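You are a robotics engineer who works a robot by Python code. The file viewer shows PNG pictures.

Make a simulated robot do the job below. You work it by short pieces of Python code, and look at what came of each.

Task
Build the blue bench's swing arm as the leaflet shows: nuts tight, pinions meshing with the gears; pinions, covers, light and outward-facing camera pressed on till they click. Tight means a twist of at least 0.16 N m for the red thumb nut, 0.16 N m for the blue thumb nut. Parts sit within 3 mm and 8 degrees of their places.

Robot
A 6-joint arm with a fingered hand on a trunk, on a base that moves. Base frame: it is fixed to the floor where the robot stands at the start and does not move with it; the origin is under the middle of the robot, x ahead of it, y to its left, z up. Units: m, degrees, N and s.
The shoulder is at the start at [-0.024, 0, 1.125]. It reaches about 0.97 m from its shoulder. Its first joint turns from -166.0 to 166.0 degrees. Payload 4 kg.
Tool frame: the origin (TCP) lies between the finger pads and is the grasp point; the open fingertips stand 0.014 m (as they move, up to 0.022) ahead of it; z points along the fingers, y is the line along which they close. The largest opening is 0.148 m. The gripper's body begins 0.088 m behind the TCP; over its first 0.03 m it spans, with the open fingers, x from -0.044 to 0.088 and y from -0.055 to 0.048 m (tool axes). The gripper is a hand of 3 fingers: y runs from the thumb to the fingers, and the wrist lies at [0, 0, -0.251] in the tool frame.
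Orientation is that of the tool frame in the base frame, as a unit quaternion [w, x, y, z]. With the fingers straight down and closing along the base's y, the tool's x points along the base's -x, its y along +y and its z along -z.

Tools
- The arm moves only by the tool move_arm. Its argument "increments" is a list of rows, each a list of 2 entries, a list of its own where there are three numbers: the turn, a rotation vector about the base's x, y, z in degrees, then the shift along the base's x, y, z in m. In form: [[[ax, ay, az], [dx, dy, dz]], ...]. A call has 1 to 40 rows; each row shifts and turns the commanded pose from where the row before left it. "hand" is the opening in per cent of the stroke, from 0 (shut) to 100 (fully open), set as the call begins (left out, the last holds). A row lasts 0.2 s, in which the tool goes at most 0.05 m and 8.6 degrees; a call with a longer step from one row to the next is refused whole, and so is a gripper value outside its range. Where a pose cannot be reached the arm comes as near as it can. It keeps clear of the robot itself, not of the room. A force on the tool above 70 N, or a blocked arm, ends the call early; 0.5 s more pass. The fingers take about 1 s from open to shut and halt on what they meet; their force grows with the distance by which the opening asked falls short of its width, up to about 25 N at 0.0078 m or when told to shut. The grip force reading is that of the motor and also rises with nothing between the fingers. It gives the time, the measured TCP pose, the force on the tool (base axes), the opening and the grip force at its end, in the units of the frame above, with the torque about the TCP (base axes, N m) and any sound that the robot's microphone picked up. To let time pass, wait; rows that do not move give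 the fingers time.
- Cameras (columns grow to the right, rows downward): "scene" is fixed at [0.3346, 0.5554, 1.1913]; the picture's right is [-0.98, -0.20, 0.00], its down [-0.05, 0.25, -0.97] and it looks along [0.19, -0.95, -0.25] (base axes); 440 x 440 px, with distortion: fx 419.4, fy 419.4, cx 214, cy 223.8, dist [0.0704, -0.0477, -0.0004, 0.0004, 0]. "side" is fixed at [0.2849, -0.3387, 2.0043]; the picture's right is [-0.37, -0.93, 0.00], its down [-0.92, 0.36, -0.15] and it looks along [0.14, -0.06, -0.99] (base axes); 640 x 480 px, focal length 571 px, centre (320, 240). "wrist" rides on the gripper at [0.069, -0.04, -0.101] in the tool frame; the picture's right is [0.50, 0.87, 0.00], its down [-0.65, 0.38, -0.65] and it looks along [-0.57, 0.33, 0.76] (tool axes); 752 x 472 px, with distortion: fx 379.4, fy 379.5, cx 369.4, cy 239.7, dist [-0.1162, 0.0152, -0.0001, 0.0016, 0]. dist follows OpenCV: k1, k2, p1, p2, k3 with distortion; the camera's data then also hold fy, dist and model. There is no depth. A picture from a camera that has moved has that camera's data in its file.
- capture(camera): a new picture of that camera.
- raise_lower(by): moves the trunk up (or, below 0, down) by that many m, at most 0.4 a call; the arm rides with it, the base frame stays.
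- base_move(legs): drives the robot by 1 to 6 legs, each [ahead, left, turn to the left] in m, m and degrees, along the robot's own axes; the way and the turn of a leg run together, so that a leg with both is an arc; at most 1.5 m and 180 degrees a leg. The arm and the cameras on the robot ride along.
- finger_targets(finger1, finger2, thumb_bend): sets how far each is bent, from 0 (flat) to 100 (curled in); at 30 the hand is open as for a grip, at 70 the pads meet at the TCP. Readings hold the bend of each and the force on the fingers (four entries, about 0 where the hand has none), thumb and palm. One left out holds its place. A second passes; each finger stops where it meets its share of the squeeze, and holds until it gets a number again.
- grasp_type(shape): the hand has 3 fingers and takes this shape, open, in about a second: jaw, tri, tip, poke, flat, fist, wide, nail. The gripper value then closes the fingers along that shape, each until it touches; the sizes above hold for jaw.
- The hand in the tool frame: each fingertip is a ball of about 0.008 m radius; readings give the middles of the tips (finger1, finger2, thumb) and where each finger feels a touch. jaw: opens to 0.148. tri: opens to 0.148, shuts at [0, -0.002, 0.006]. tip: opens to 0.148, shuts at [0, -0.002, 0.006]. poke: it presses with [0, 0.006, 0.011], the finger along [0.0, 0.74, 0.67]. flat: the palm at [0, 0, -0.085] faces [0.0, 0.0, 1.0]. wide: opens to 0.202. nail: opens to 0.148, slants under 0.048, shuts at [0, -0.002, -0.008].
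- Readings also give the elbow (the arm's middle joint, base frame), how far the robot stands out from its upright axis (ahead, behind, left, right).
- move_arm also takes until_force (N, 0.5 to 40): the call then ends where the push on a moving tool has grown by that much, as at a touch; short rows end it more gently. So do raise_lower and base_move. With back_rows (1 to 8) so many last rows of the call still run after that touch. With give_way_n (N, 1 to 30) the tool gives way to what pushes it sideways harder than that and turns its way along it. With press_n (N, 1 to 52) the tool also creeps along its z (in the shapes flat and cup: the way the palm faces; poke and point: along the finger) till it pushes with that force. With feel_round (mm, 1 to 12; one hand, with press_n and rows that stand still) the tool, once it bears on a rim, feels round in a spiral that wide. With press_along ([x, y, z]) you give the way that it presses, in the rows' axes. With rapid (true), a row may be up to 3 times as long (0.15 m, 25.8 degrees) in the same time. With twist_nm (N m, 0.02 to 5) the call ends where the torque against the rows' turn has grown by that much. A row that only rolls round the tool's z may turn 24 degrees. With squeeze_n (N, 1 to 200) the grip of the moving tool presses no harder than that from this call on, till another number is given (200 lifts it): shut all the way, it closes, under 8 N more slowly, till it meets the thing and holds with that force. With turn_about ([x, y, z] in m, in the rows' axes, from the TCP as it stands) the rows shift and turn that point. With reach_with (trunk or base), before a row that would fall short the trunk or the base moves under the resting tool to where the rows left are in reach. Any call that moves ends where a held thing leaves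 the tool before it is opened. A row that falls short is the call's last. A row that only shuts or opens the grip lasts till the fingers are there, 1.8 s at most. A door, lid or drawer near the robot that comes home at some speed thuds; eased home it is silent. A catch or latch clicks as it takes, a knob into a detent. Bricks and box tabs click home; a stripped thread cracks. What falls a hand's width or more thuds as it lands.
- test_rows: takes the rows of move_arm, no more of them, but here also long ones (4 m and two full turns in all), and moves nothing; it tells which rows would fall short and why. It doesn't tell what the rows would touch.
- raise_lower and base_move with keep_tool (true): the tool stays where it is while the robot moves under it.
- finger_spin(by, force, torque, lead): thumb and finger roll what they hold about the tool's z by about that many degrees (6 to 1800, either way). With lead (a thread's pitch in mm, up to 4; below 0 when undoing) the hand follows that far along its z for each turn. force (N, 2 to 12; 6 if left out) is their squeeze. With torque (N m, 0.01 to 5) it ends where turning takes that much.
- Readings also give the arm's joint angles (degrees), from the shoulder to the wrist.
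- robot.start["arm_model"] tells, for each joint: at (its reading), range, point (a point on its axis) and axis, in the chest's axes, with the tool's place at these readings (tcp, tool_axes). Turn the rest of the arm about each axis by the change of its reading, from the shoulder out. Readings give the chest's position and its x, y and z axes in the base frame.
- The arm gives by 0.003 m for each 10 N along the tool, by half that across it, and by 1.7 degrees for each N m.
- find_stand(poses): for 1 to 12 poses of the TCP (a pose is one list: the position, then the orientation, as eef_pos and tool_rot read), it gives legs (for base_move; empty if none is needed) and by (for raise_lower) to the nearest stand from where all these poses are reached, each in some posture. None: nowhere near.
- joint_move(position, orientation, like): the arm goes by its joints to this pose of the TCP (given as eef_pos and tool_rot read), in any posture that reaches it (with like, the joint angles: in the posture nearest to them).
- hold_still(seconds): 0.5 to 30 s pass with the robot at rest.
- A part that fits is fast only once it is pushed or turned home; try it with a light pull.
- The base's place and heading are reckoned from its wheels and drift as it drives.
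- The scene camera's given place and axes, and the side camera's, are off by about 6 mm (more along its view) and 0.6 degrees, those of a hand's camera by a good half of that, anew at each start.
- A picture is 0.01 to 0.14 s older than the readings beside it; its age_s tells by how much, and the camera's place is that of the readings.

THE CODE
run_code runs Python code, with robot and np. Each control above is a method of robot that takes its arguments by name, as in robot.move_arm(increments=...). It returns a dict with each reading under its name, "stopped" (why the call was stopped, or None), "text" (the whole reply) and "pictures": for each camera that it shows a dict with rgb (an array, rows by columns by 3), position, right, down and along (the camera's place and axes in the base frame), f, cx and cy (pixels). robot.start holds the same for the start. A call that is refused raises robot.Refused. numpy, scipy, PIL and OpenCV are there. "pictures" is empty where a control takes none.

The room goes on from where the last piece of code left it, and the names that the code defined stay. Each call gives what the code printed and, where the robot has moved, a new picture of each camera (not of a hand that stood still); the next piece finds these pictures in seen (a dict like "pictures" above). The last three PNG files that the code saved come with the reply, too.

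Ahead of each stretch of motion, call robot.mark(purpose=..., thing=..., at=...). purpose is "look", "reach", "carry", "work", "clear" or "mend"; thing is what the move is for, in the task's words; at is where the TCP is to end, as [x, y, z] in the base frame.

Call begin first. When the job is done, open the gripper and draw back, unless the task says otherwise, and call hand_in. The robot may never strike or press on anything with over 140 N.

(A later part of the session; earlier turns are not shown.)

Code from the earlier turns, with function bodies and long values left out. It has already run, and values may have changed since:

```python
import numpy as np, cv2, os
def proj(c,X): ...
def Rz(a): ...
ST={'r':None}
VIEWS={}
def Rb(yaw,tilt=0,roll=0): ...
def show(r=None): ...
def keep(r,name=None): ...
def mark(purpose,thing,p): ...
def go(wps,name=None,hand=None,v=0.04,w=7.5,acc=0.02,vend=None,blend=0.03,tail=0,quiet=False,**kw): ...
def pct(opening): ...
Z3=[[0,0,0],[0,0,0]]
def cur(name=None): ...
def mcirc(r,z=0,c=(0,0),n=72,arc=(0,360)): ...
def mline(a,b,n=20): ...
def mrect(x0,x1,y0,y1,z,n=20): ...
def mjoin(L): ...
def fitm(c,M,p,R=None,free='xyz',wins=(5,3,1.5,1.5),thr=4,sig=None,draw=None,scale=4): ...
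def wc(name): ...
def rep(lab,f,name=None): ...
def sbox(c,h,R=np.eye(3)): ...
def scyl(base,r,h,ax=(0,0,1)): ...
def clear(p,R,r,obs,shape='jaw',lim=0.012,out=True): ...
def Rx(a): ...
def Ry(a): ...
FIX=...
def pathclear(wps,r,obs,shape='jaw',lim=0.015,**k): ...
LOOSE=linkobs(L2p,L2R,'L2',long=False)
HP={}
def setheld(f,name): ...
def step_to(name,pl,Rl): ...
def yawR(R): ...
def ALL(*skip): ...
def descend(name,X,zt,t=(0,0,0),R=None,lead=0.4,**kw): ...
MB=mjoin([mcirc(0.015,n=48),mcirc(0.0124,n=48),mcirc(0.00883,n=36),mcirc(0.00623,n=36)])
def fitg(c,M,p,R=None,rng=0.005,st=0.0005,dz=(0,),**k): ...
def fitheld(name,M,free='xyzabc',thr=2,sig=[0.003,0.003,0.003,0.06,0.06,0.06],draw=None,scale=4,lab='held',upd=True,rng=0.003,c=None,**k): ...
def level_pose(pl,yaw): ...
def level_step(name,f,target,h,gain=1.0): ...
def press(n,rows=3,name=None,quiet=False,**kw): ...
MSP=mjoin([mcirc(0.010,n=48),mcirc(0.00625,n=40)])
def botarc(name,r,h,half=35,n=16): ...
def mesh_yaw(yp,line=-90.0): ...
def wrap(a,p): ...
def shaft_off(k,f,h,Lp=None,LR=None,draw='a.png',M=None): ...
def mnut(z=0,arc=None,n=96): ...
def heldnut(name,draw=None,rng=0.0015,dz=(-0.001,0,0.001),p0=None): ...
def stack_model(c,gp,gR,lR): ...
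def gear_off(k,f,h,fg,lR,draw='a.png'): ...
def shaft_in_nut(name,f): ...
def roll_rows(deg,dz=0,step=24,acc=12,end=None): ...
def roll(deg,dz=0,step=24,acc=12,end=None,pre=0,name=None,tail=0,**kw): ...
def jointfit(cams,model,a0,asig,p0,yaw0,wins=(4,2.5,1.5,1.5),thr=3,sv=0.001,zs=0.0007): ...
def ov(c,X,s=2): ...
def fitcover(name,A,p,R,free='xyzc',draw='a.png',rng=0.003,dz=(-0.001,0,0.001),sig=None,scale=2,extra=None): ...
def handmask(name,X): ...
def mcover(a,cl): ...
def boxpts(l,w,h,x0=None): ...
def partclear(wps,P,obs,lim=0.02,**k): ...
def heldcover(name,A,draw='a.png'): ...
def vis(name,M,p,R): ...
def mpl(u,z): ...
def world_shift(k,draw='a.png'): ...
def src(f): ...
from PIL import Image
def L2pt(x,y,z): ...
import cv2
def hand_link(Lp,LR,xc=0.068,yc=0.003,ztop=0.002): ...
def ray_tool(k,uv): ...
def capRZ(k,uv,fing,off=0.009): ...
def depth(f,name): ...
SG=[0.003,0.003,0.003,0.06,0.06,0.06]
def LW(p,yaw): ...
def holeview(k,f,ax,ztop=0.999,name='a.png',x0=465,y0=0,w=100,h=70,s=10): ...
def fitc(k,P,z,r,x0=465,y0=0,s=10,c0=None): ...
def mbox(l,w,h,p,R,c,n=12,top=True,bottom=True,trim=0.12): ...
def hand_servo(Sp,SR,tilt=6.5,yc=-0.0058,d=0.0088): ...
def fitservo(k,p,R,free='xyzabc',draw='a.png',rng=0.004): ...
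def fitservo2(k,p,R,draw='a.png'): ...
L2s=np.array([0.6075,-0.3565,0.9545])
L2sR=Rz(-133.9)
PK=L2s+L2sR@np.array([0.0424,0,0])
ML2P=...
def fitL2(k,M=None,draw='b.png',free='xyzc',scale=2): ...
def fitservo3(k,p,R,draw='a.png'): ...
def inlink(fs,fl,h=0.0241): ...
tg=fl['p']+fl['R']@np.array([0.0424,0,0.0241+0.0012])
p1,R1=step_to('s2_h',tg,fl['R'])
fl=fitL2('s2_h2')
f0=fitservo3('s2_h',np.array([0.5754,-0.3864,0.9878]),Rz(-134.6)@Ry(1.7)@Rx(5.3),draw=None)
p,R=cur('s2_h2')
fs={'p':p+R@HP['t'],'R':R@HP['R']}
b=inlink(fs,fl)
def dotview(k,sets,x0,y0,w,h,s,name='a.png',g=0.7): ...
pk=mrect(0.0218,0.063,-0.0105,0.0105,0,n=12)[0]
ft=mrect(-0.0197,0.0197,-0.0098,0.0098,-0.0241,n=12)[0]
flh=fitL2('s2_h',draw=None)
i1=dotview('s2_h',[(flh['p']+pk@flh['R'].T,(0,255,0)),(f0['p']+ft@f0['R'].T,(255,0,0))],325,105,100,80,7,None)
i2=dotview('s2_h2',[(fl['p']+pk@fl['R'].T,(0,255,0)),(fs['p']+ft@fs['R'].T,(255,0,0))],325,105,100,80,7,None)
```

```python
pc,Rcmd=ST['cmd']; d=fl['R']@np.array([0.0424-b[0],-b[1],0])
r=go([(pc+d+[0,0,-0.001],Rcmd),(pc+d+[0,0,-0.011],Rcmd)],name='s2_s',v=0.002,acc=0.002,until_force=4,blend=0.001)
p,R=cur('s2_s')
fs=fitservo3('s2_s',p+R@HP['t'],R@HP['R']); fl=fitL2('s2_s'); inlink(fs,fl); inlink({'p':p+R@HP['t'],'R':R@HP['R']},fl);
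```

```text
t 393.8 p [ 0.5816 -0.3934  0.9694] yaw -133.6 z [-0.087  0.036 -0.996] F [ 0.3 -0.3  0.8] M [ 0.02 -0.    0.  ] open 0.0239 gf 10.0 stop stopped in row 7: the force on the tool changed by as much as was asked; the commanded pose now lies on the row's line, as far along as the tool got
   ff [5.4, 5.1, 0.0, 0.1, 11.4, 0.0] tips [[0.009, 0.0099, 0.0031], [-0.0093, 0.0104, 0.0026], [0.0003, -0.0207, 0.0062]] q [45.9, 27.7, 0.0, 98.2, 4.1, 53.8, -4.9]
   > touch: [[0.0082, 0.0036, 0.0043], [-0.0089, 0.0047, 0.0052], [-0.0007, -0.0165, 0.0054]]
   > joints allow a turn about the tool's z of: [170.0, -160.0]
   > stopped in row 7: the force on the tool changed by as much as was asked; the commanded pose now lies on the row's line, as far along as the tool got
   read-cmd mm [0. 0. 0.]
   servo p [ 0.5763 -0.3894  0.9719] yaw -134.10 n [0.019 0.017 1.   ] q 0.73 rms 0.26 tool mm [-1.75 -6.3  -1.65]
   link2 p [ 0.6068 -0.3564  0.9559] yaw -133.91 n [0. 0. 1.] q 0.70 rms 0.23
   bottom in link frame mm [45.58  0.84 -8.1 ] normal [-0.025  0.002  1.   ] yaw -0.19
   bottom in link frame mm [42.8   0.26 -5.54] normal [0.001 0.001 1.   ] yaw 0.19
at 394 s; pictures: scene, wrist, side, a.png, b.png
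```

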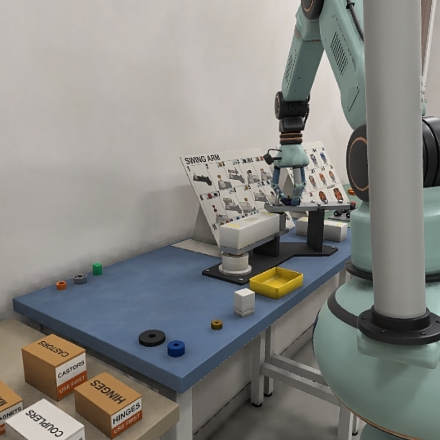

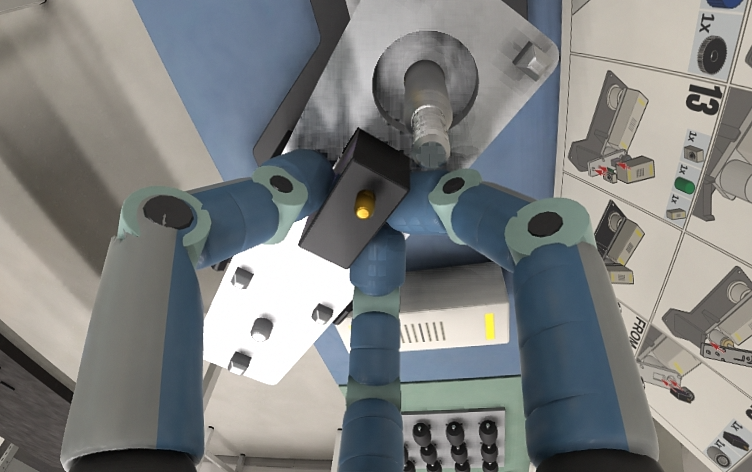

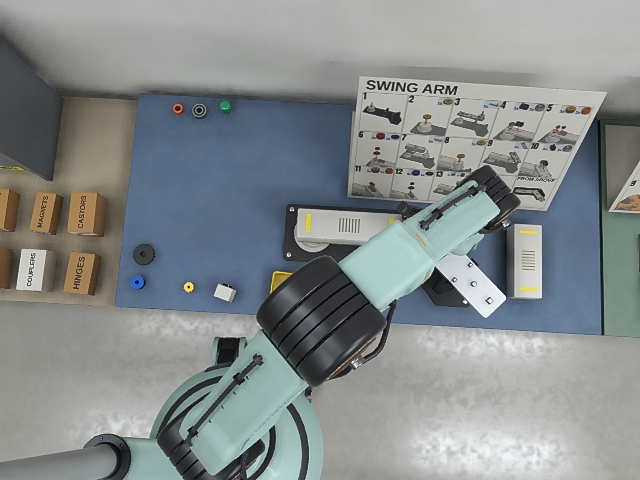

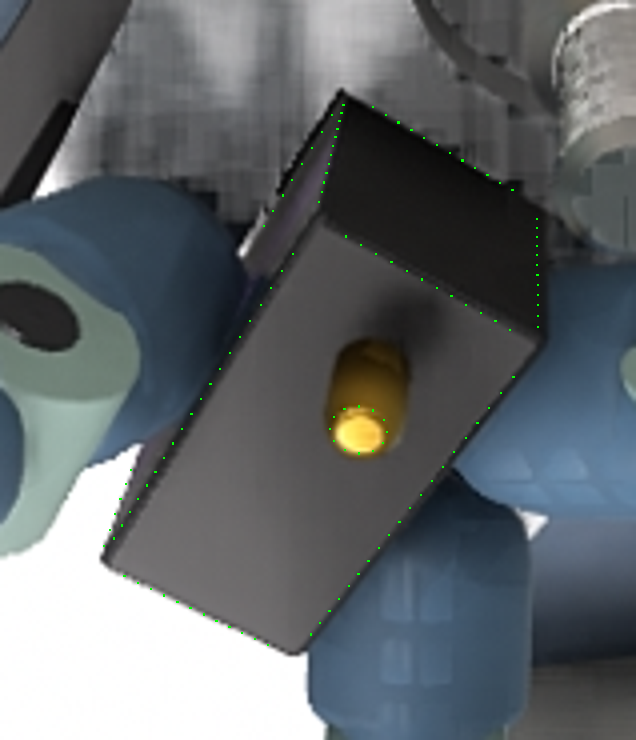

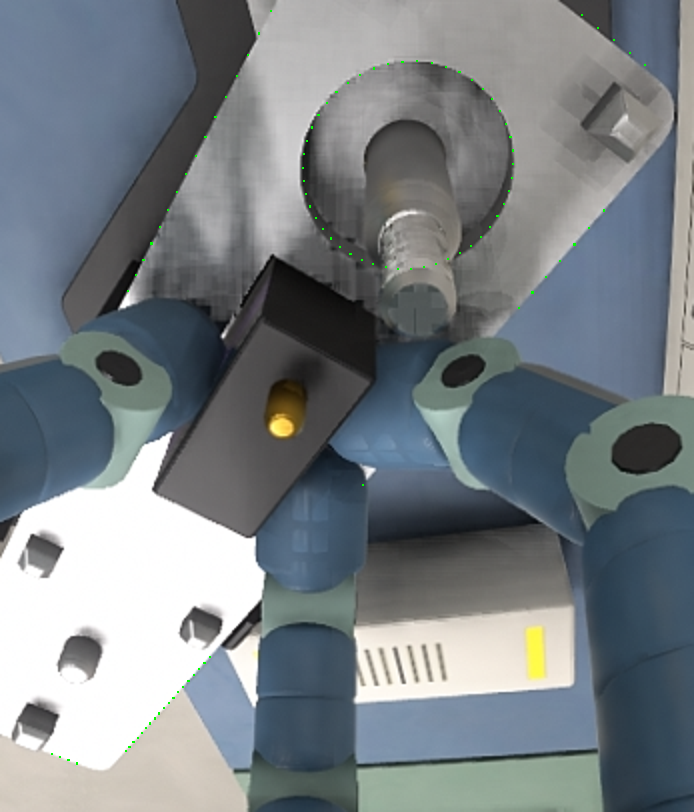

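```python
FIX['servo2']=sbox(PK+[0,0,0.010],[0.0197,0.0098,0.010],L2sR); FIX['sshaft2']=scyl(L2s+L2sR@np.array([0.0317,0,0.02]),0.003,0.0085)
for n in ['brg1','sp1','light']: print(n,[np.round(x.cell_contents,4).tolist() for x in LOOSE[n].__closure__])
ims=[]
for k,P in [('l2_hov',(0.865,0.05,0.832)),('l2_dn',(0.865,0.05,0.832)),('l2_l2',(0.865,0.05,0.832)),('l2_g2',(0.857,0.107,0.828)),('l2_hov',(0.859,0.154,0.828))]:
    q=np.array(proj(wc(k),np.array(P))).ravel().astype(int); q=np.clip(q,[50,50],[702,422])
    im=(255*(wc(k)['rgb'][q[1]-50:q[1]+50,q[0]-50:q[0]+50]/255.)**0.8).astype(np.uint8); print(k,q-50)
    ims.append(cv2.resize(im,None,fx=5,fy=5,interpolation=cv2.INTER_CUBIC))
Image.fromarray(np.vstack([np.hstack(ims[:3]),np.hstack(ims[3:]+[ims[0]*0])])).save('a.png')
```

```text
brg1 [[0.0, 0.0, 1.0], [0.8574, 0.1067, 0.8203], 0.014, 0.015]
sp1 [[0.0, 0.0, 1.0], [0.8592, 0.1538, 0.8203], 0.012, 0.01]
light [[0.0, 0.0, 1.0], [0.865, 0.05, 0.8203], 0.024, 0.011]
l2_hov [485 199]
l2_dn [507 231]
l2_l2 [506 217]
l2_g2 [622 110]
l2_hov [652   0]
at 394 s; pictures: a.png
```

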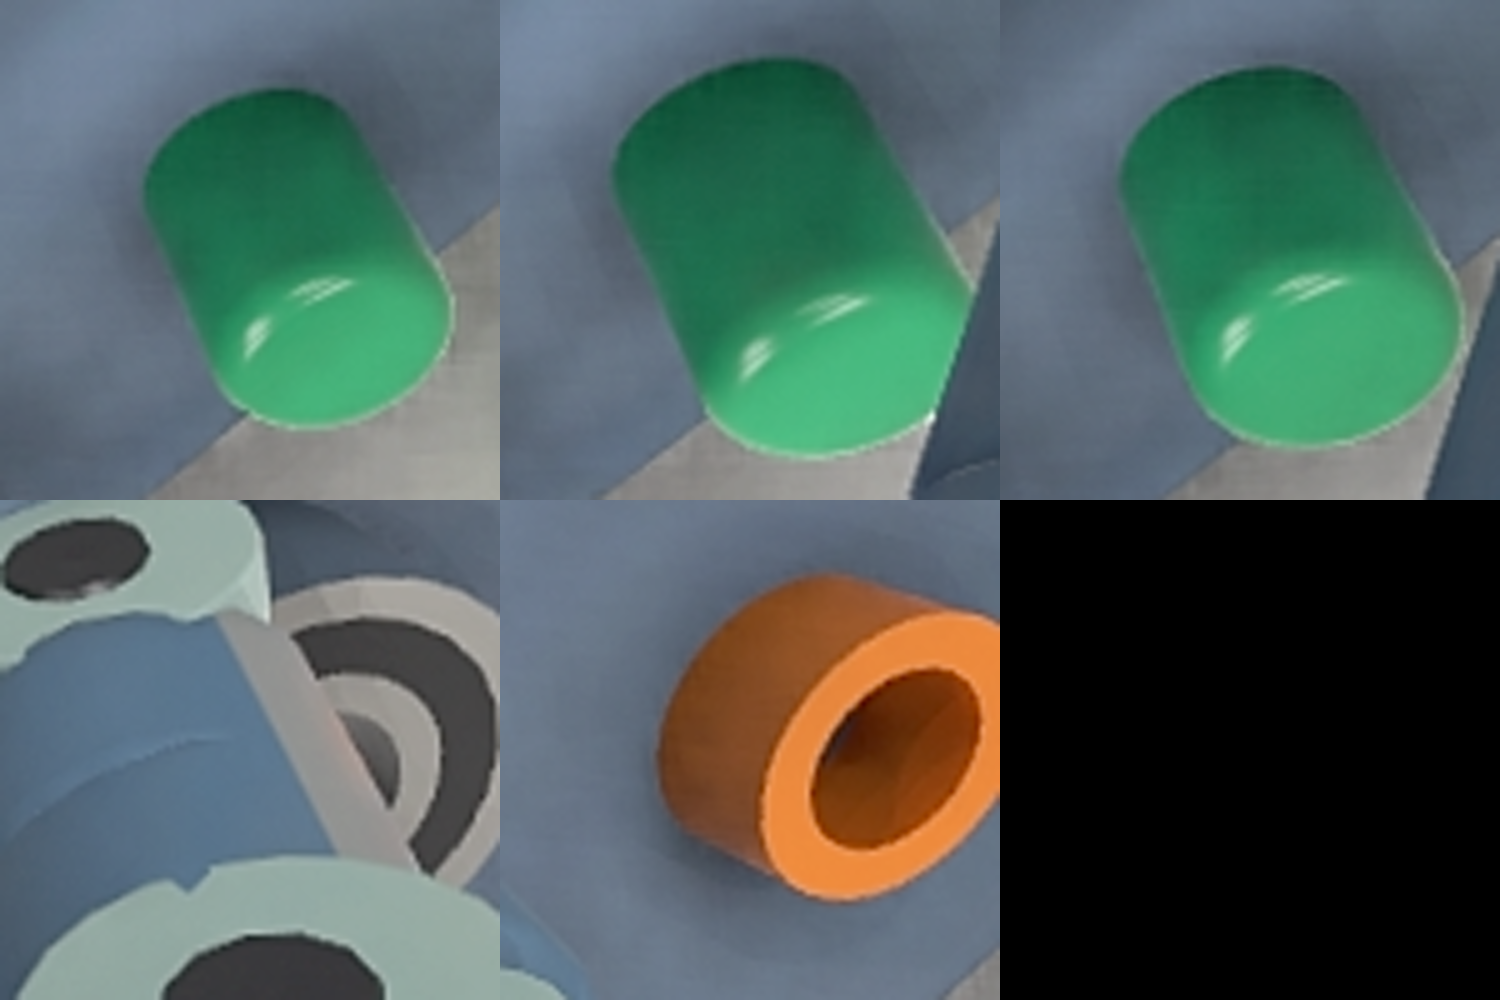

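```python
def mcylsil(r,h,p,R,c,fil=0.003):
    "outline of an upright cylinder (origin: middle of its top) as camera c sees it"
    C=R.T@(np.array(c['position'])-p); az=np.degrees(np.arctan2(C[1],C[0])); D=np.hypot(C[0],C[1]); t=np.degrees(np.arccos(min(r/D,0.99)))
    el=np.arctan2(C[2],D+r)
    L_=[mcirc(r,z=-h,n=24,arc=(az-t+5,az+t-5)),mcirc(r-fil+fil*np.sin(el),z=-fil+fil*np.cos(el),n=16,arc=(az+180-55,az+180+55))]
    for s in (1,-1):
        a=np.radians(az+s*t); L_.append(mline((r*np.cos(a),r*np.sin(a),-fil-0.001),(r*np.cos(a),r*np.sin(a),-h+0.001),14))
    return mjoin(L_)
res=[]
for k in ['l2_hov','l2_l2']:
  for r_ in (0.010,0.0105,0.011):
    for h_ in (0.024,0.025,0.026,0.027,0.028):
        p_=np.array([0.868,0.052,0.8197+h_]); c=wc(k)
        f_=fitg(c,mcylsil(r_,h_,p_,np.eye(3),c),p_,np.eye(3),rng=0.005,free='xy',thr=3); res.append((k,r_,h_,np.round(f_['p'],4).tolist(),round(f_['q'],2),round(f_['rms'],2)))
for k in ['l2_hov','l2_l2']:
    for x in sorted([x for x in res if x[0]==k],key=lambda x:-x[4]+0.5*x[5])[:3]: print(x)
f_=fitg(wc('l2_hov'),MSP,np.array([0.8592,0.1538,0.8317]),np.eye(3),rng=0.005,free='xy',thr=3,draw='a.png'); rep('sp1',f_)
f_=fitg(wc('l2_g2'),MB,np.array([0.8574,0.1067,0.8337]),np.eye(3),rng=0.005,free='xy',thr=3,draw='b.png'); rep('brg1',f_)
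```

```text
('l2_hov', 0.0105, 0.026, [0.8681, 0.0518, 0.8457], np.float64(1.0), 0.31)
('l2_hov', 0.0105, 0.027, [0.8683, 0.0517, 0.8467], np.float64(0.78), 0.25)
('l2_hov', 0.0105, 0.025, [0.8684, 0.0516, 0.8447], np.float64(0.78), 0.28)
('l2_l2', 0.0105, 0.026, [0.8671, 0.0515, 0.8457], np.float64(0.96), 0.34)
('l2_l2', 0.0105, 0.028, [0.8673, 0.0514, 0.8477], np.float64(0.81), 0.28)
('l2_l2', 0.0105, 0.025, [0.8674, 0.0514, 0.8447], np.float64(0.76), 0.3)
   sp1 p [0.8599 0.1543 0.8317] yaw 0.00 n [0. 0. 1.] q 0.86 rms 0.17
   brg1 p [0.8574 0.1064 0.8337] yaw 0.00 n [0. 0. 1.] q 0.41 rms 0.22
at 394 s; pictures: a.png, b.png
```

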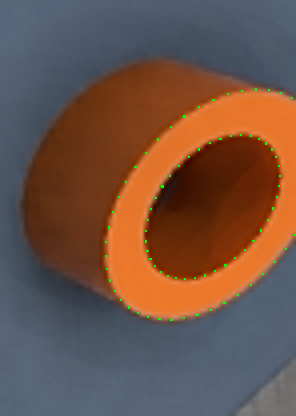

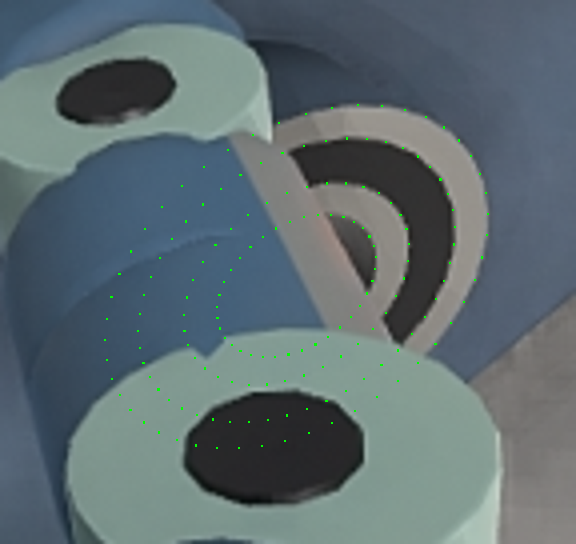

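```python
LT=np.array([0.8675,0.0516,0.8457]); LOOSE['light']=scyl([LT[0],LT[1],0.8197],0.0105,0.026)
B1=np.array([0.8574,0.1064,0.8337]); SP1=np.array([0.8599,0.1543,0.8317]); LOOSE['sp1']=scyl([SP1[0],SP1[1],0.8197],0.010,0.012)
for tilt in (3,4.5):
  for yaw in (-100,-95,-90,-85,-80,-75):
    print(tilt,yaw,end=' '); clear(np.array([B1[0],B1[1],0.823]),Rb(yaw,tilt),0.0275,ALL('brg1','bench'),shape='nail',lim=0.015)
for k in ['g1','g2','g3','g4','g5','g6','g7','g8']:
    p_,R_=cur(k); T=np.array(VIEWS[k]['tips'])*1000; print(k,np.round(p_,4),np.round(R_[:,2],3),round(yawR(R_),1),np.round(np.hypot(T[:,0],T[:,1]),1),np.round(T[:,2],1))
```

```text
3 -100    clr light:f2mid -11.3 wall:f1mid 3.1 sp1:f1dist 9.3
3 -95    clr light:f2mid -6.8 wall:wrist 4.7 sp1:f1dist 6.1
3 -90    clr light:f2mid -2.3 sp1:f1dist 2.6 wall:wrist 4.7
3 -85    clr sp1:f1dist -0.8 light:f2mid 2.3 wall:wrist 4.7
3 -80    clr sp1:f1dist -3.8 wall:f2mid 3.1 light:f2mid 6.8
3 -75    clr sp1:f1dist -5.5 wall:f2mid -1.1 light:f2dist 11.2
4.5 -100    clr light:f2mid -10.8 wall:f1mid 4.3 sp1:f1dist 9.2
4.5 -95    clr light:f2mid -7.3 sp1:f1dist 6.0 wall:f1mid 8.8
4.5 -90    clr light:f2mid -2.8 sp1:f1dist 2.5 wall:wrist 11.3
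4.5 -85    clr sp1:f1dist -0.8 light:f2mid 1.8 wall:f2mid 8.8
4.5 -80    clr sp1:f1dist -3.7 wall:f2mid 4.3 light:f2mid 6.4
4.5 -75    clr sp1:f1dist -5.3 wall:f2mid 0.1 light:f2dist 10.9
g1 [ 0.8406 -0.1363  0.8554] [ 0.038  0.004 -0.999] 90.0 [27.5 27.7 31.4] [-8.7 -8.9 -6.6]
g2 [ 0.8457 -0.1359  0.824 ] [ 0.04   0.004 -0.999] 90.1 [28.5 29.1 28.9] [-7.8 -9.1 -7.8]
g3 [ 0.8463 -0.1349  0.8202] [ 0.04   0.003 -0.999] 90.1 [19.1 20.  21.7] [-9.6 -8.6 -9.2]
g4 [ 0.8446 -0.1358  0.8453] [ 0.04   0.004 -0.999] 90.2 [19.6 20.  21.7] [-8.5 -8.6 -9.2]
g5 [ 0.6072 -0.1546  0.9404] [ 0.01   0.013 -1.   ] 120.3 [19.6 20.  21.7] [-8.5 -8.6 -9.2]
g6 [ 0.6084 -0.1552  0.919 ] [ 0.011  0.01  -1.   ] 120.3 [20.2 19.1 21.7] [-9.3 -8.7 -9.2]
g7 [ 0.6076 -0.1555  0.8912] [ 0.01  0.01 -1.  ] 120.2 [20.2 19.3 21.7] [-9.3 -9.3 -9.2]
g8 [ 0.6076 -0.1556  0.8914] [ 0.01   0.011 -1.   ] 120.2 [26.7 26.6 26. ] [-8.9 -8.4 -7.9]
at 394 s; pictures: none, as the robot has not moved
```

```python
for tilt in (3.5,4.5):
  for yaw in (-96,-92,-88,-84,-80):
    print(tilt,yaw,end=' '); clear(np.array([B1[0],B1[1],0.8365]),Rb(yaw,tilt),0.0265,ALL('brg1','bench'),shape='tip',lim=0.015)
for k in ['s2','s3','s4','s5','s6','s7','s8','p2','p3','p4','p5']:
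    p_,R_=cur(k); T=np.array(VIEWS[k]['tips'])*1000; print(k,np.round(p_,4),np.round(R_[:,2],3),round(yawR(R_),1),np.round(np.hypot(T[:,0],T[:,1]),1),np.round(T[:,2],1))
```

```text
3.5 -96    clr light:f2dist -3.3 wall:wrist 6.9 sp1:f1dist 8.3
3.5 -92    clr light:f2dist -0.8 sp1:f1dist 6.2 wall:wrist 6.9
3.5 -88    clr light:f2dist 1.9 sp1:f1dist 4.2 wall:wrist 6.9
3.5 -84    clr sp1:f1dist 2.3 light:f2dist 4.7 wall:wrist 6.9
3.5 -80    clr sp1:f1dist 0.6 wall:wrist 6.9 light:f2dist 7.6
4.5 -96    clr light:f2dist -3.3 sp1:f1dist 8.4 wall:wrist 11.3
4.5 -92    clr light:f2dist -0.9 sp1:f1dist 6.3 wall:wrist 11.3
4.5 -88    clr light:f2dist 1.8 sp1:f1dist 4.3 wall:wrist 11.3
4.5 -84    clr sp1:f1dist 2.4 light:f2dist 4.6 wall:wrist 11.3
4.5 -80    clr sp1:f1dist 0.7 light:f2dist 7.5 wall:f2mid 9.7
s2 [ 0.7255 -0.0431  0.8623] [ 0.002 -0.001 -1.   ] 89.7 [21.4 20.8 20.9] [6.9 5.8 6.4]
s3 [ 0.7257 -0.0423  0.8355] [ 0.002  0.001 -1.   ] 89.8 [21.4 20.8 20.9] [6.9 5.8 6.4]
s4 [ 0.728  -0.0434  0.8361] [ 0.006 -0.003 -1.   ] 89.7 [17.  16.6 16. ] [7.  7.1 7.4]
s5 [ 0.7249 -0.0417  0.8586] [ 0.004 -0.001 -1.   ] 89.9 [16.2 15.1 15.4] [5.8 6.  6.5]
s6 [ 0.6068 -0.157   0.9548] [ 0.002 -0.008 -1.   ] 119.9 [16.2 15.1 15.4] [5.8 6.  6.5]
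s7 [ 0.6066 -0.1556  0.9143] [ 0.002 -0.009 -1.   ] 119.9 [16.4 15.  15.4] [5.7 5.7 6.5]
s8 [ 0.6066 -0.1556  0.9143] [ 0.002 -0.009 -1.   ] 119.9 [21.8 22.  21. ] [6.4 5.7 5.8]
p2 [0.4744 0.1415 0.8343] [ 0.003 -0.004 -1.   ] 86.0 [22.  22.9 22. ] [6.1 4.8 5.9]
p3 [0.4741 0.1427 0.8341] [ 0.003 -0.001 -1.   ] 85.9 [14.3 14.6 16.6] [4.3 4.6 4.4]
p4 [0.4716 0.1427 0.8317] [ 0.    -0.002 -1.   ] 85.9 [15.5 14.6 14.7] [3.6 4.6 3.3]
p5 [0.4734 0.1423 0.855 ] [ 0.004 -0.003 -1.   ] 86.0 [15.3 14.8 16.3] [4.3 4.9 5.4]
at 394 s; pictures: none, as the robot has not moved
```

```python
pc,Rcmd=ST['cmd']
Rg=Rb(-86,4.0)
wpsA=[(pc+[0,0,0.03],Rcmd),(pc+[0.002,0.002,0.062],Rb(-131))]
hov=np.array([B1[0]-0.003,B1[1],0.868])
wpsB=[(np.array([0.65,-0.23,1.035]),Rb(-114,2)),(np.array([0.79,0.05,0.97]),Rb(-92,4)),(hov+[-0.004,0,0.035],Rg),(hov,Rg)]
pathclear(wpsA,0.0285,ALL(),lim=0.012); clear(wpsA[-1][0],wpsA[-1][1],0.082,ALL(),lim=0.03)
pathclear(wpsA[-1:]+wpsB,0.04,ALL('servo2','L2plate','sshaft2','L1sh','L1thr','wash2'),shape='tip',lim=0.015)
mark('clear','servo',wpsA[-1][0])
r=robot.move_arm(increments=[Z3],hand=pct(0.041)); keep(r); show(r)
r=go(wpsA,name='s2_up',v=0.025,acc=0.008)
fl=fitL2('s2_up')
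c=wc('s2_up'); fs=fitg(c,mjoin([mrect(-0.0197,0.0197,-0.0098,0.0098,0,n=14),mcirc(0.0021,z=0.0084,c=(-0.0107,0),n=12)]),fl['p']+fl['R']@np.array([0.0424,0,0.019]),fl['R'],rng=0.002,dz=(-0.001,0,0.001),free='xyzc',thr=2,draw='a.png',scale=4); rep('servo',fs); inlink(fs,fl,0);
```

```text
path L2plate f1tip -1.2 [ 0.582 -0.393  0.969]
   path servo2 f1tip 2.9 [ 0.582 -0.393  0.969]
   clr 
   path wall wrist 12.1 [0.854 0.106 0.868]
   path L2studs f2dist 12.9 [ 0.582 -0.393  0.969]
   path light f2tip 13.6 [0.854 0.106 0.868]
t 395.1 p [ 0.5825 -0.3925  0.9717] yaw -133.6 z [-0.082  0.032 -0.996] F [ 0.2 -0.8  7.1] M [-0.06 -0.09 -0.03] open 0.0404 gf 0.1 stop None
   ff [4.5, 2.1, 0.1, 0.0, 0.0, 0.0] tips [[0.0216, 0.0131, 0.0047], [-0.0244, 0.0137, 0.0056], [0.0006, -0.0297, 0.0059]] q [46.0, 27.4, 0.0, 98.3, 4.1, 53.7, -4.9]
   > mean force: [-0.34, 0.07, 2.28]
   > touch: [[0.0179, 0.0155, 0.0141], [-0.0194, 0.0163, 0.015], -]
   > joints allow a turn about the tool's z of: [170.0, -160.0]
t 396.8 p [ 0.584  -0.3908  1.0313] yaw -130.7 z [ 0.002 -0.009 -1.   ] F [ 0.1 -0.6 -0.7] M [-0.04  0.01  0.06] open 0.0413 gf 0.1 stop None
   ff [0.1, 0.1, 0.0, 0.1, 0.1, 0.1] tips [[0.0251, 0.0142, 0.0054], [-0.0246, 0.0154, 0.0057], [0.0006, -0.0297, 0.0059]] q [47.3, 19.7, 0.0, 99.9, 6.5, 55.1, -10.0]
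   > joints allow a turn about the tool's z of: [180.0, -160.0]
   read-cmd mm [ 0.4  0.6 -0.1]
   link2 p [ 0.608  -0.3573  0.9561] yaw -133.92 n [0. 0. 1.] q 0.89 rms 0.26
   servo p [ 0.5779 -0.3894  0.9715] yaw -133.75 n [0. 0. 1.] q 0.69 rms 0.24
   bottom in link frame mm [44.06  0.55 15.38] normal [0. 0. 1.] yaw 0.17
at 397 s; pictures: scene, wrist, side, b.png, a.png
```

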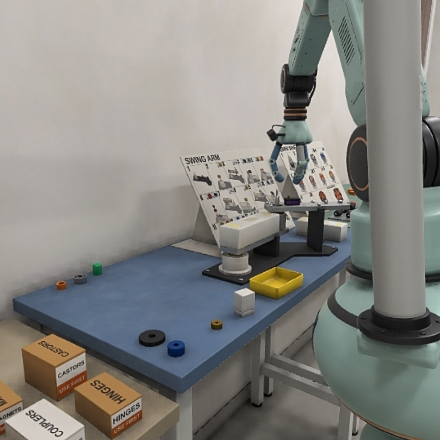

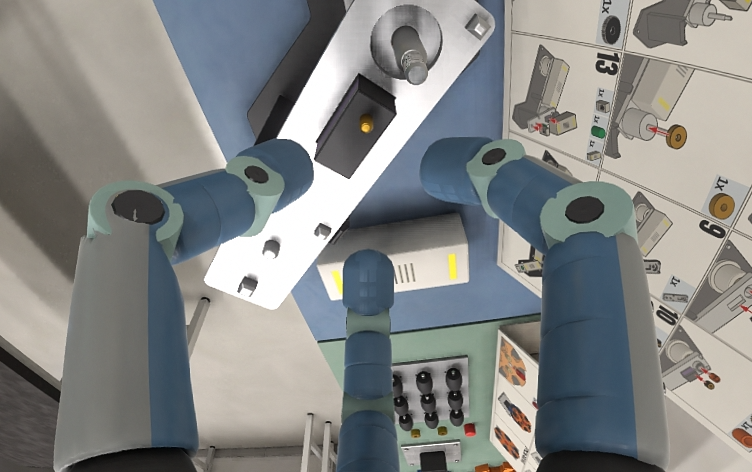

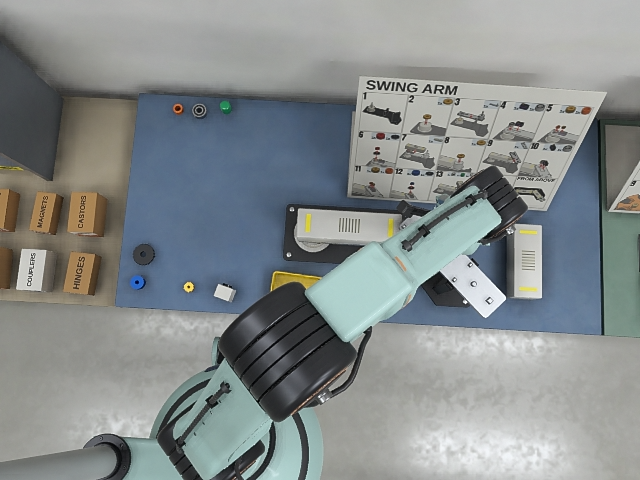

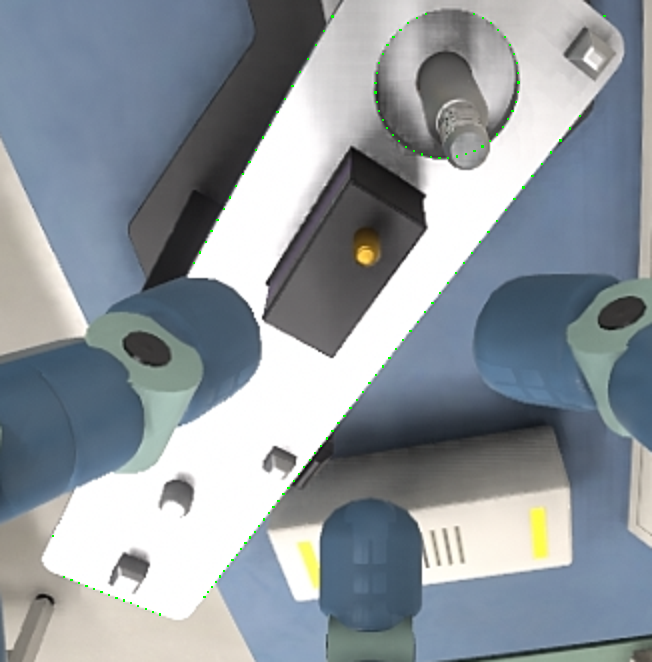

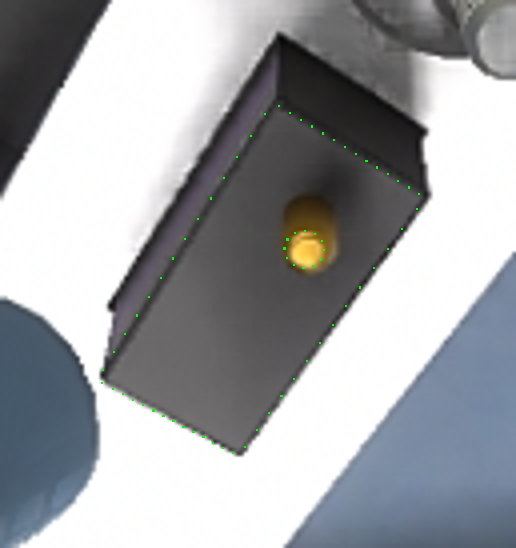

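```python
mark('reach','bearing',[B1[0],B1[1],0.836])
r=robot.grasp_type(shape='tip'); keep(r)
r=go(wpsB,name='b2_hov',hand=pct(0.035))
c=wc('b2_hov'); fb=fitg(c,MB,B1,np.eye(3),rng=0.004,dz=(-0.001,0,0.001),free='xyz',thr=3,draw='a.png',scale=3); rep('brg',fb,'b2_hov')
f_=fitg(c,MSP,SP1,np.eye(3),rng=0.004,free='xy',thr=3); rep('sp1',f_,'b2_hov')
```

```text
t 401.9 p [0.855  0.1061 0.869 ] yaw -85.8 z [ 0.067 -0.005 -0.998] F [-0.5  0.1  0.2] M [0.02 0.01 0.01] open 0.0341 gf 0.2 stop None
   ff [0.0, 0.0, 0.0, 0.0, 0.1, 0.0] tips [[0.0222, 0.0127, 0.0064], [-0.0217, 0.0134, 0.0053], [-0.0001, -0.0269, 0.0068]] q [-13.3, 47.9, 0.0, 73.6, -3.8, 47.5, 11.6]
   > joints allow a turn about the tool's z of: [160.0, -180.0]
   read-cmd mm [ 0.6 -0.3  1. ]
   brg p [0.8571 0.1068 0.8321] yaw 0.00 n [0. 0. 1.] q 0.99 rms 0.14 tool mm [-0.35 -0.33 36.31]
   sp1 p [0.8584 0.1539 0.8317] yaw 0.00 n [0. 0. 1.] q 1.00 rms 0.27 tool mm [46.54  4.28 36.63]
at 402 s; pictures: scene, wrist, side, a.png
```

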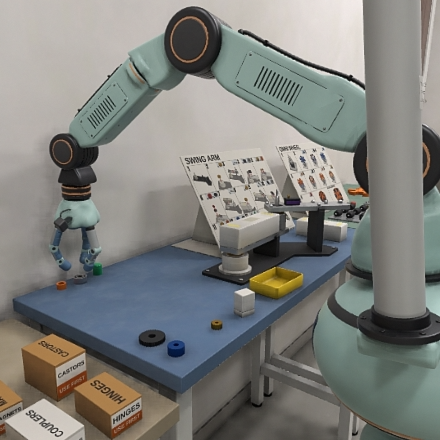

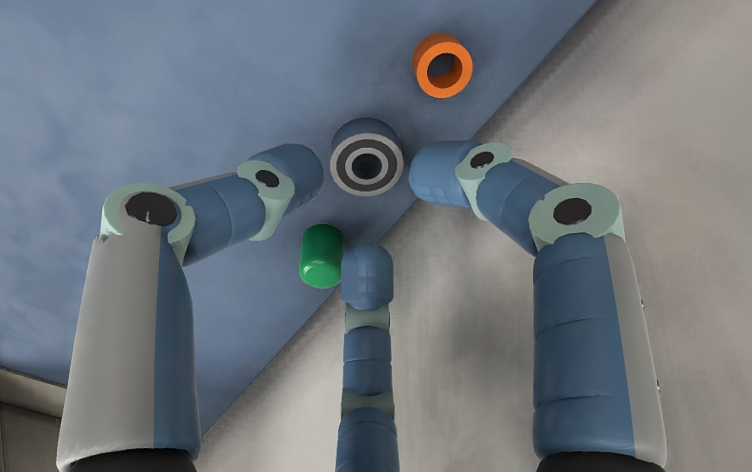

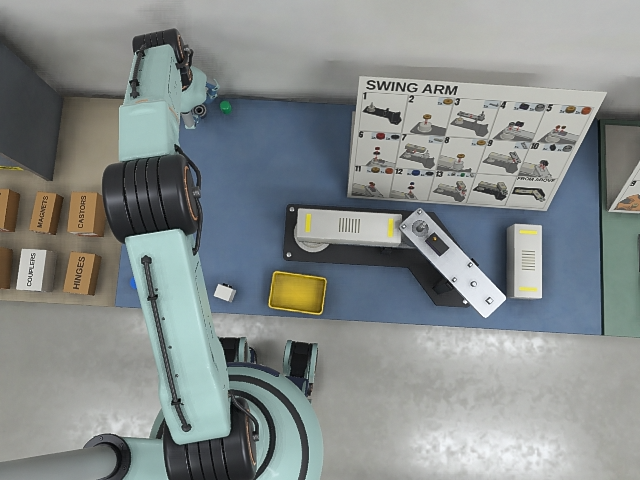

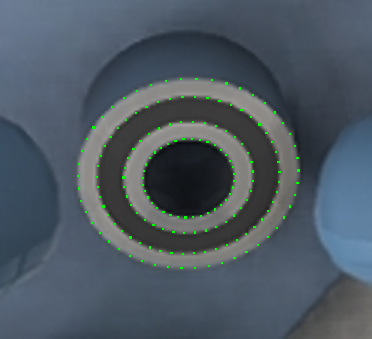

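```python
wps=descend('b2_hov',fb['p'],0.8315,t=(0,-0.0005,0.006))
r=go(wps,name='b2_dn',until_force=2.5,v=0.01,acc=0.01)
c=wc('b2_dn'); fb=fitg(c,MB,fb['p'],np.eye(3),rng=0.003,dz=(-0.001,0,0.001),free='xyz',thr=3,draw='a.png',scale=3); rep('brg',fb,'b2_dn'); depth(fb,'b2_dn');
```

```text
t 404.1 p [0.8576 0.1074 0.8364] yaw -85.8 z [ 0.065 -0.004 -0.998] F [ 0.1 -0.   0.4] M [ 0.    0.   -0.01] open 0.034 gf 0.1 stop stopped in row 5: the force on the tool changed by as much as was asked; the commanded pose now lies on the row's line, as far along as the tool got
   ff [0.1, 0.0, 0.1, 0.0, 0.6, 0.0] tips [[0.0222, 0.0127, 0.0064], [-0.0217, 0.0134, 0.0053], [-0.0001, -0.0269, 0.0068]] q [-13.2, 51.4, 0.0, 72.6, -3.9, 45.0, 11.7]
   > touch: [-, -, [0.0041, -0.0273, 0.0147]]
   > joints allow a turn about the tool's z of: [160.0, -180.0]
   > stopped in row 5: the force on the tool changed by as much as was asked; the commanded pose now lies on the row's line, as far along as the tool got
   read-cmd mm [0. 0. 0.]
   brg p [0.8573 0.1068 0.8326] yaw 0.00 n [0. 0. 1.] q 0.99 rms 0.15 tool mm [-0.05 -0.41  3.39]
   tips in link frame mm [[11.7, 23.1, -2.3], [15.4, -20.6, -0.8], [-26.1, -1.9, -5.1]]
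at 404 s; pictures: scene, wrist, side, a.png
```

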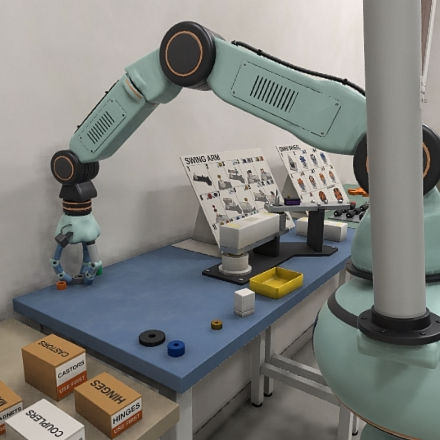

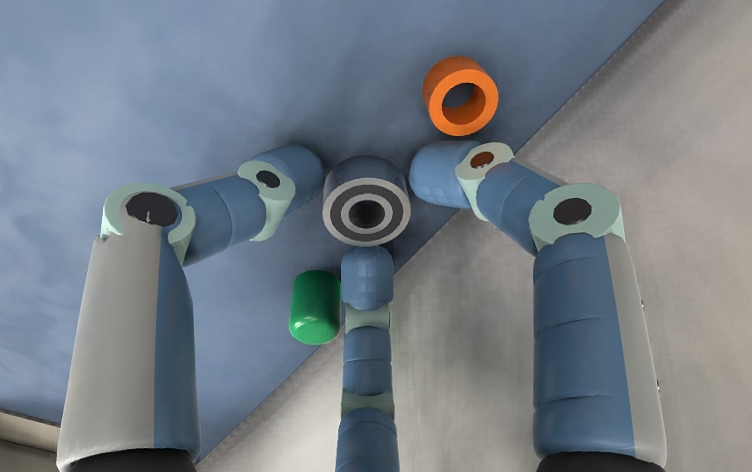

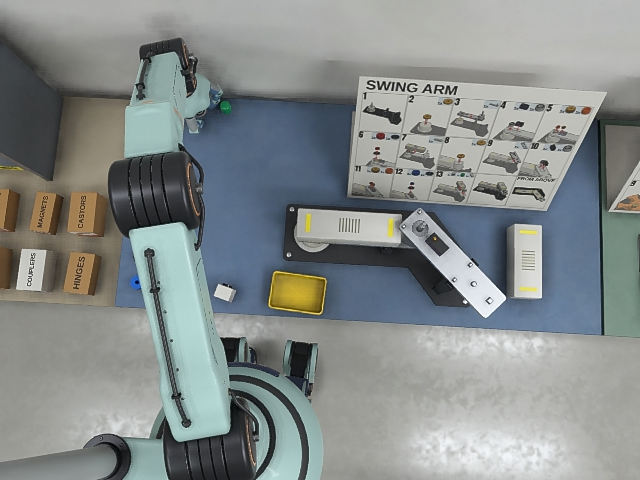

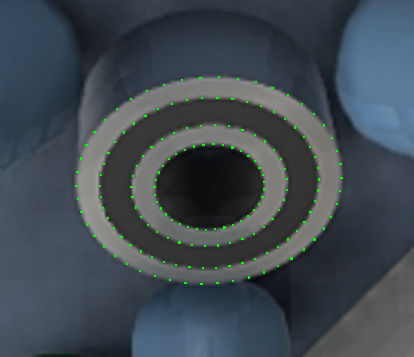

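```python
r=press(5,rows=3)
r=press(5,rows=7,name='b2_g',hand=0,squeeze_n=7)
c=wc('b2_g'); fb=fitg(c,MB,fb['p'],np.eye(3),rng=0.003,dz=(-0.001,0,0.001),free='xyzab',sig=SG[:5],thr=3,draw='a.png',scale=3); rep('brg',fb,'b2_g'); depth(fb,'b2_g');
```

```text
t 404.9 p [0.856  0.107  0.8358] yaw -85.8 z [ 0.063 -0.003 -0.998] F [-1.2 -0.   3.8] M [-0.   0.1  0. ] open 0.0355 gf 0.1 stop None
   ff [0.0, 0.0, 0.0, 0.0, 4.8, 0.0] tips [[0.0222, 0.0127, 0.0064], [-0.0217, 0.0134, 0.0053], [-0.0003, -0.0247, 0.0049]] q [-13.1, 51.5, 0.0, 72.5, -3.8, 45.1, 11.6]
   > mean force: [-0.44, 0.05, 3.86]
   > touch: [-, -, [0.0017, -0.0268, 0.0142]]
   > joints allow a turn about the tool's z of: [160.0, -180.0]
t 407.1 p [0.8569 0.106  0.8346] yaw -85.8 z [ 0.066 -0.002 -0.998] F [-1.3 -0.3  4. ] M [0.04 0.1  0.02] open 0.0267 gf 6.9 stop None
   ff [6.9, 6.2, 0.0, 0.0, 9.4, 0.1] tips [[0.0175, 0.0098, 0.0055], [-0.0177, 0.0102, 0.0063], [0.0, -0.0199, 0.0052]] q [-13.1, 51.5, 0.0, 72.6, -3.9, 44.9, 11.6]
   > mean force: [-0.91, 0.4, 3.71]
   > touch: [[0.0132, 0.0069, 0.0049], [-0.0121, 0.0088, 0.0047], [0.0019, -0.0169, 0.0086]]
   > joints allow a turn about the tool's z of: [160.0, -180.0]
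   brg p [0.8579 0.1074 0.8331] yaw -0.00 n [-0.002 -0.001  1.   ] q 0.95 rms 0.17 tool mm [-0.15  0.45  2.16]
   tips in link frame mm [[8.2, 18.3, -2.9], [11.2, -16.8, -3.3], [-20.1, -1.4, -4.3]]
at 407 s; pictures: scene, wrist, side, a.png
```

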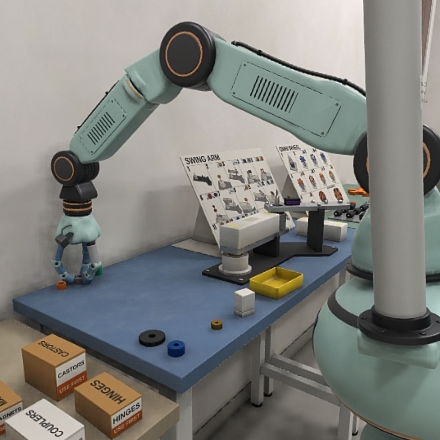

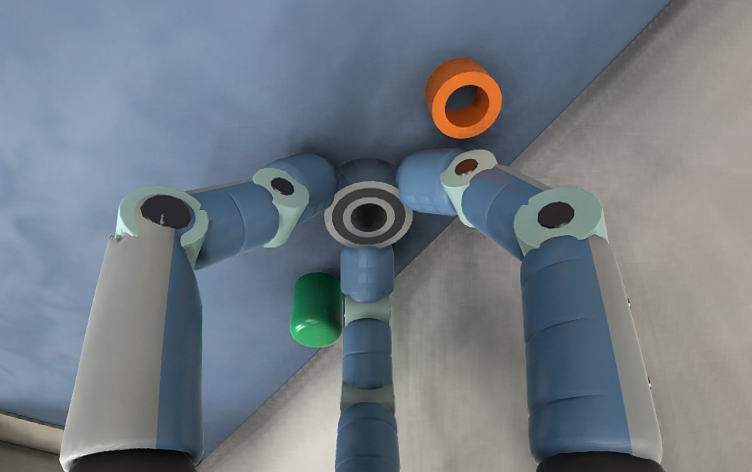

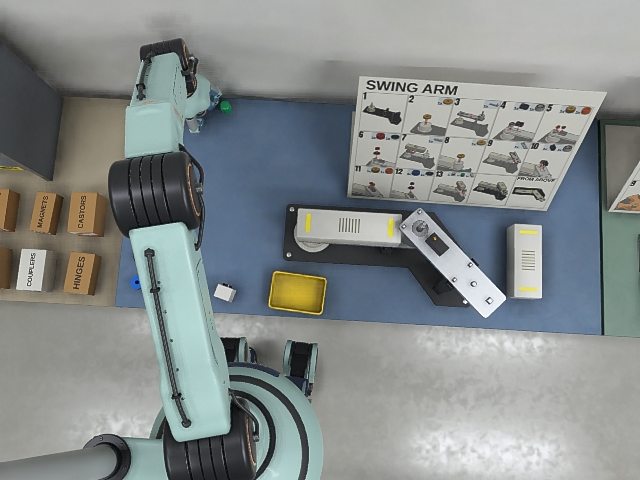

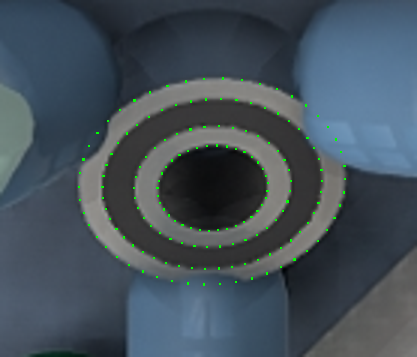

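```python
setheld(fb,'b2_g'); LOOSE.pop('brg1',None)
pc,Rcmd=ST['cmd']
mark('carry','bearing',[0.6075,-0.3565,0.970])
r=go([(pc+[-0.002,0,0.032],Rcmd)],name='b2_l',v=0.012,acc=0.008)
fb=fitheld('b2_l',MB,free='xyzab',thr=3,draw='a.png',scale=3); depth(fb,'b2_l');
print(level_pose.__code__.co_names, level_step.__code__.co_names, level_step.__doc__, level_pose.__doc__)
```

```text
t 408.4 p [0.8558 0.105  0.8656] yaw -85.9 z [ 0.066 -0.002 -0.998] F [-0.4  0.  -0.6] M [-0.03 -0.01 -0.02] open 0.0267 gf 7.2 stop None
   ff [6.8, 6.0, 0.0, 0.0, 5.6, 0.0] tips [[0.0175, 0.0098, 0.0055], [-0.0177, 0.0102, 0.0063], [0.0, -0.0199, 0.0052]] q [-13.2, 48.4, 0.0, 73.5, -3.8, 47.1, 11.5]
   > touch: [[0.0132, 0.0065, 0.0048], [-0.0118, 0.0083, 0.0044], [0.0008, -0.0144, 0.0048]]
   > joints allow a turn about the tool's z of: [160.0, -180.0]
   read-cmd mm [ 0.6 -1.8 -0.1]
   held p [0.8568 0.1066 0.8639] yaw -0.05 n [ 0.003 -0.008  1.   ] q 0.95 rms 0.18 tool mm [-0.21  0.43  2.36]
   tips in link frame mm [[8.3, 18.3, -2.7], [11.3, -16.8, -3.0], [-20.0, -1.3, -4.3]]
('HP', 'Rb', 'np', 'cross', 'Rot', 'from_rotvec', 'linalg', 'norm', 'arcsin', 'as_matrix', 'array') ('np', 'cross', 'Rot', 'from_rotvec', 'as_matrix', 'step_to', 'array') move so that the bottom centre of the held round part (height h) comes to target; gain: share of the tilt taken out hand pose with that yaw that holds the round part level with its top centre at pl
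at 408 s; pictures: scene, wrist, side, a.png
```

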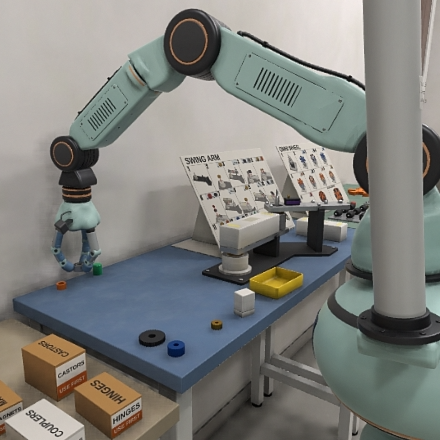

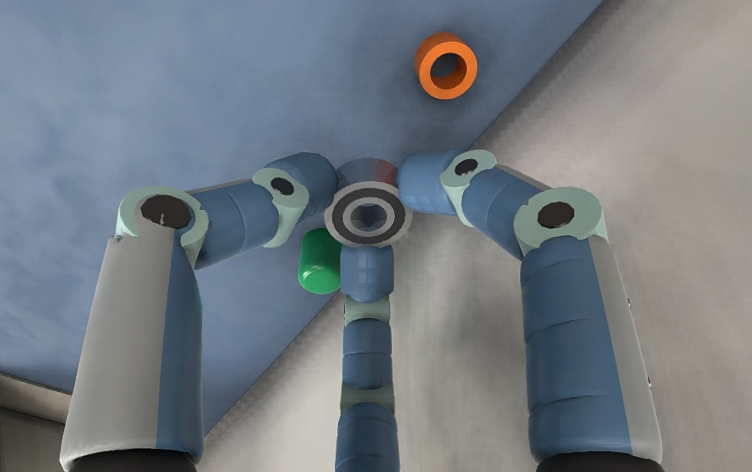

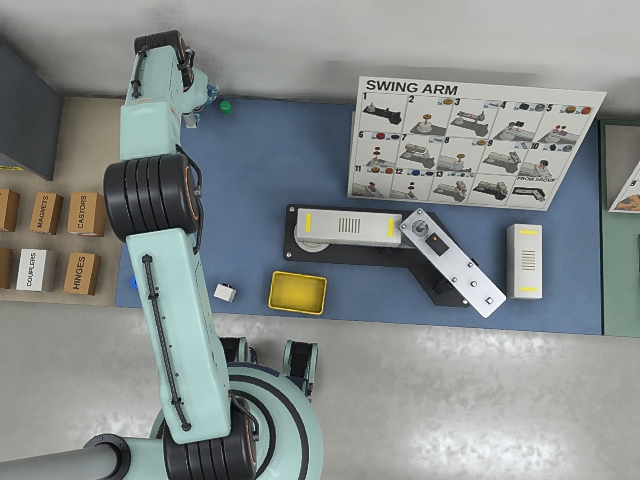

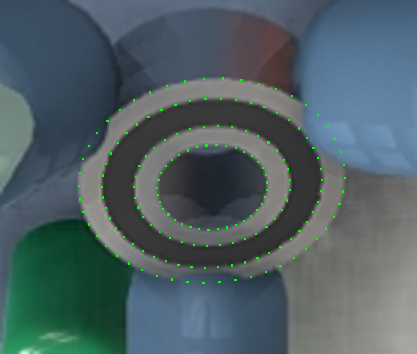

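```python
pc,Rcmd=ST['cmd']
SH2=np.array([0.6076,-0.3565,0])
ph,Rh=level_pose(SH2+[0,0,0.999+0.014+0.008],-104)
wps=[(pc+[-0.04,-0.02,0.07],Rb(-88,4)),(np.array([0.67,-0.19,1.04]),Rb(-99,4)),(ph+[0.003,0.01,0.016],Rh),(ph,Rh)]
pathclear(wps,0.021,ALL(),shape='tip',lim=0.02)
pe,_=level_pose(SH2+[0,0,0.9545+0.013],-104); clear(pe,Rh,0.0265,ALL('L1sh','L1thr'),shape='tip',lim=0.015)
r=go(wps,name='b2_h')
fb=fitheld('b2_h',MB,free='xyzab',thr=3,draw='a.png',scale=3); depth(fb,'b2_h')
fl=fitL2('b2_h')
print('bottom - link origin',(fb['p']-0.014*fb['R'][:,2]-fl['p'])*1000)
```

```text
path wall wrist 11.3 [0.855 0.107 0.866]
   path L1thr thtip 16.6 [ 0.607 -0.356  1.023]
   clr L2plate:thtip -0.6 servo2:f2tip 7.7 wash2:thtip 12.5
t 412.5 p [ 0.6058 -0.3562  1.022 ] yaw -103.8 z [ 0.066 -0.033 -0.997] F [-0.8  0.2 -1.6] M [-0.   -0.01 -0.01] open 0.0256 gf 7.1 stop None
   ff [6.7, 5.5, 0.0, 0.0, 5.0, 0.0] tips [[0.0175, 0.0098, 0.0055], [-0.0169, 0.0098, 0.0044], [0.0, -0.0199, 0.0052]] q [43.3, 17.0, 0.0, 105.6, 8.6, 48.1, -34.5]
   > touch: [[0.0131, 0.0066, 0.0059], [-0.0113, 0.0091, 0.0046], [0.0003, -0.0147, 0.0069]]
   > joints allow a turn about the tool's z of: [200.0, -130.0]
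   read-cmd mm [-1.3 -0.1 -1.3]
   held p [ 0.6069 -0.3574  1.0198] yaw -17.99 n [-0.007  0.023  1.   ] q 0.93 rms 0.14 tool mm [0.01 0.73 2.58]
   tips in link frame mm [[7.9, 18.1, -2.3], [10.4, -16.2, -1.3], [-20.4, -1.5, -3.9]]
   link2 p [ 0.6075 -0.3562  0.9572] yaw -133.98 n [0. 0. 1.] q 0.81 rms 0.26
bottom - link origin [-0.5757 -1.5445 48.6647]
at 412 s; pictures: scene, wrist, side, a.png, b.png
```

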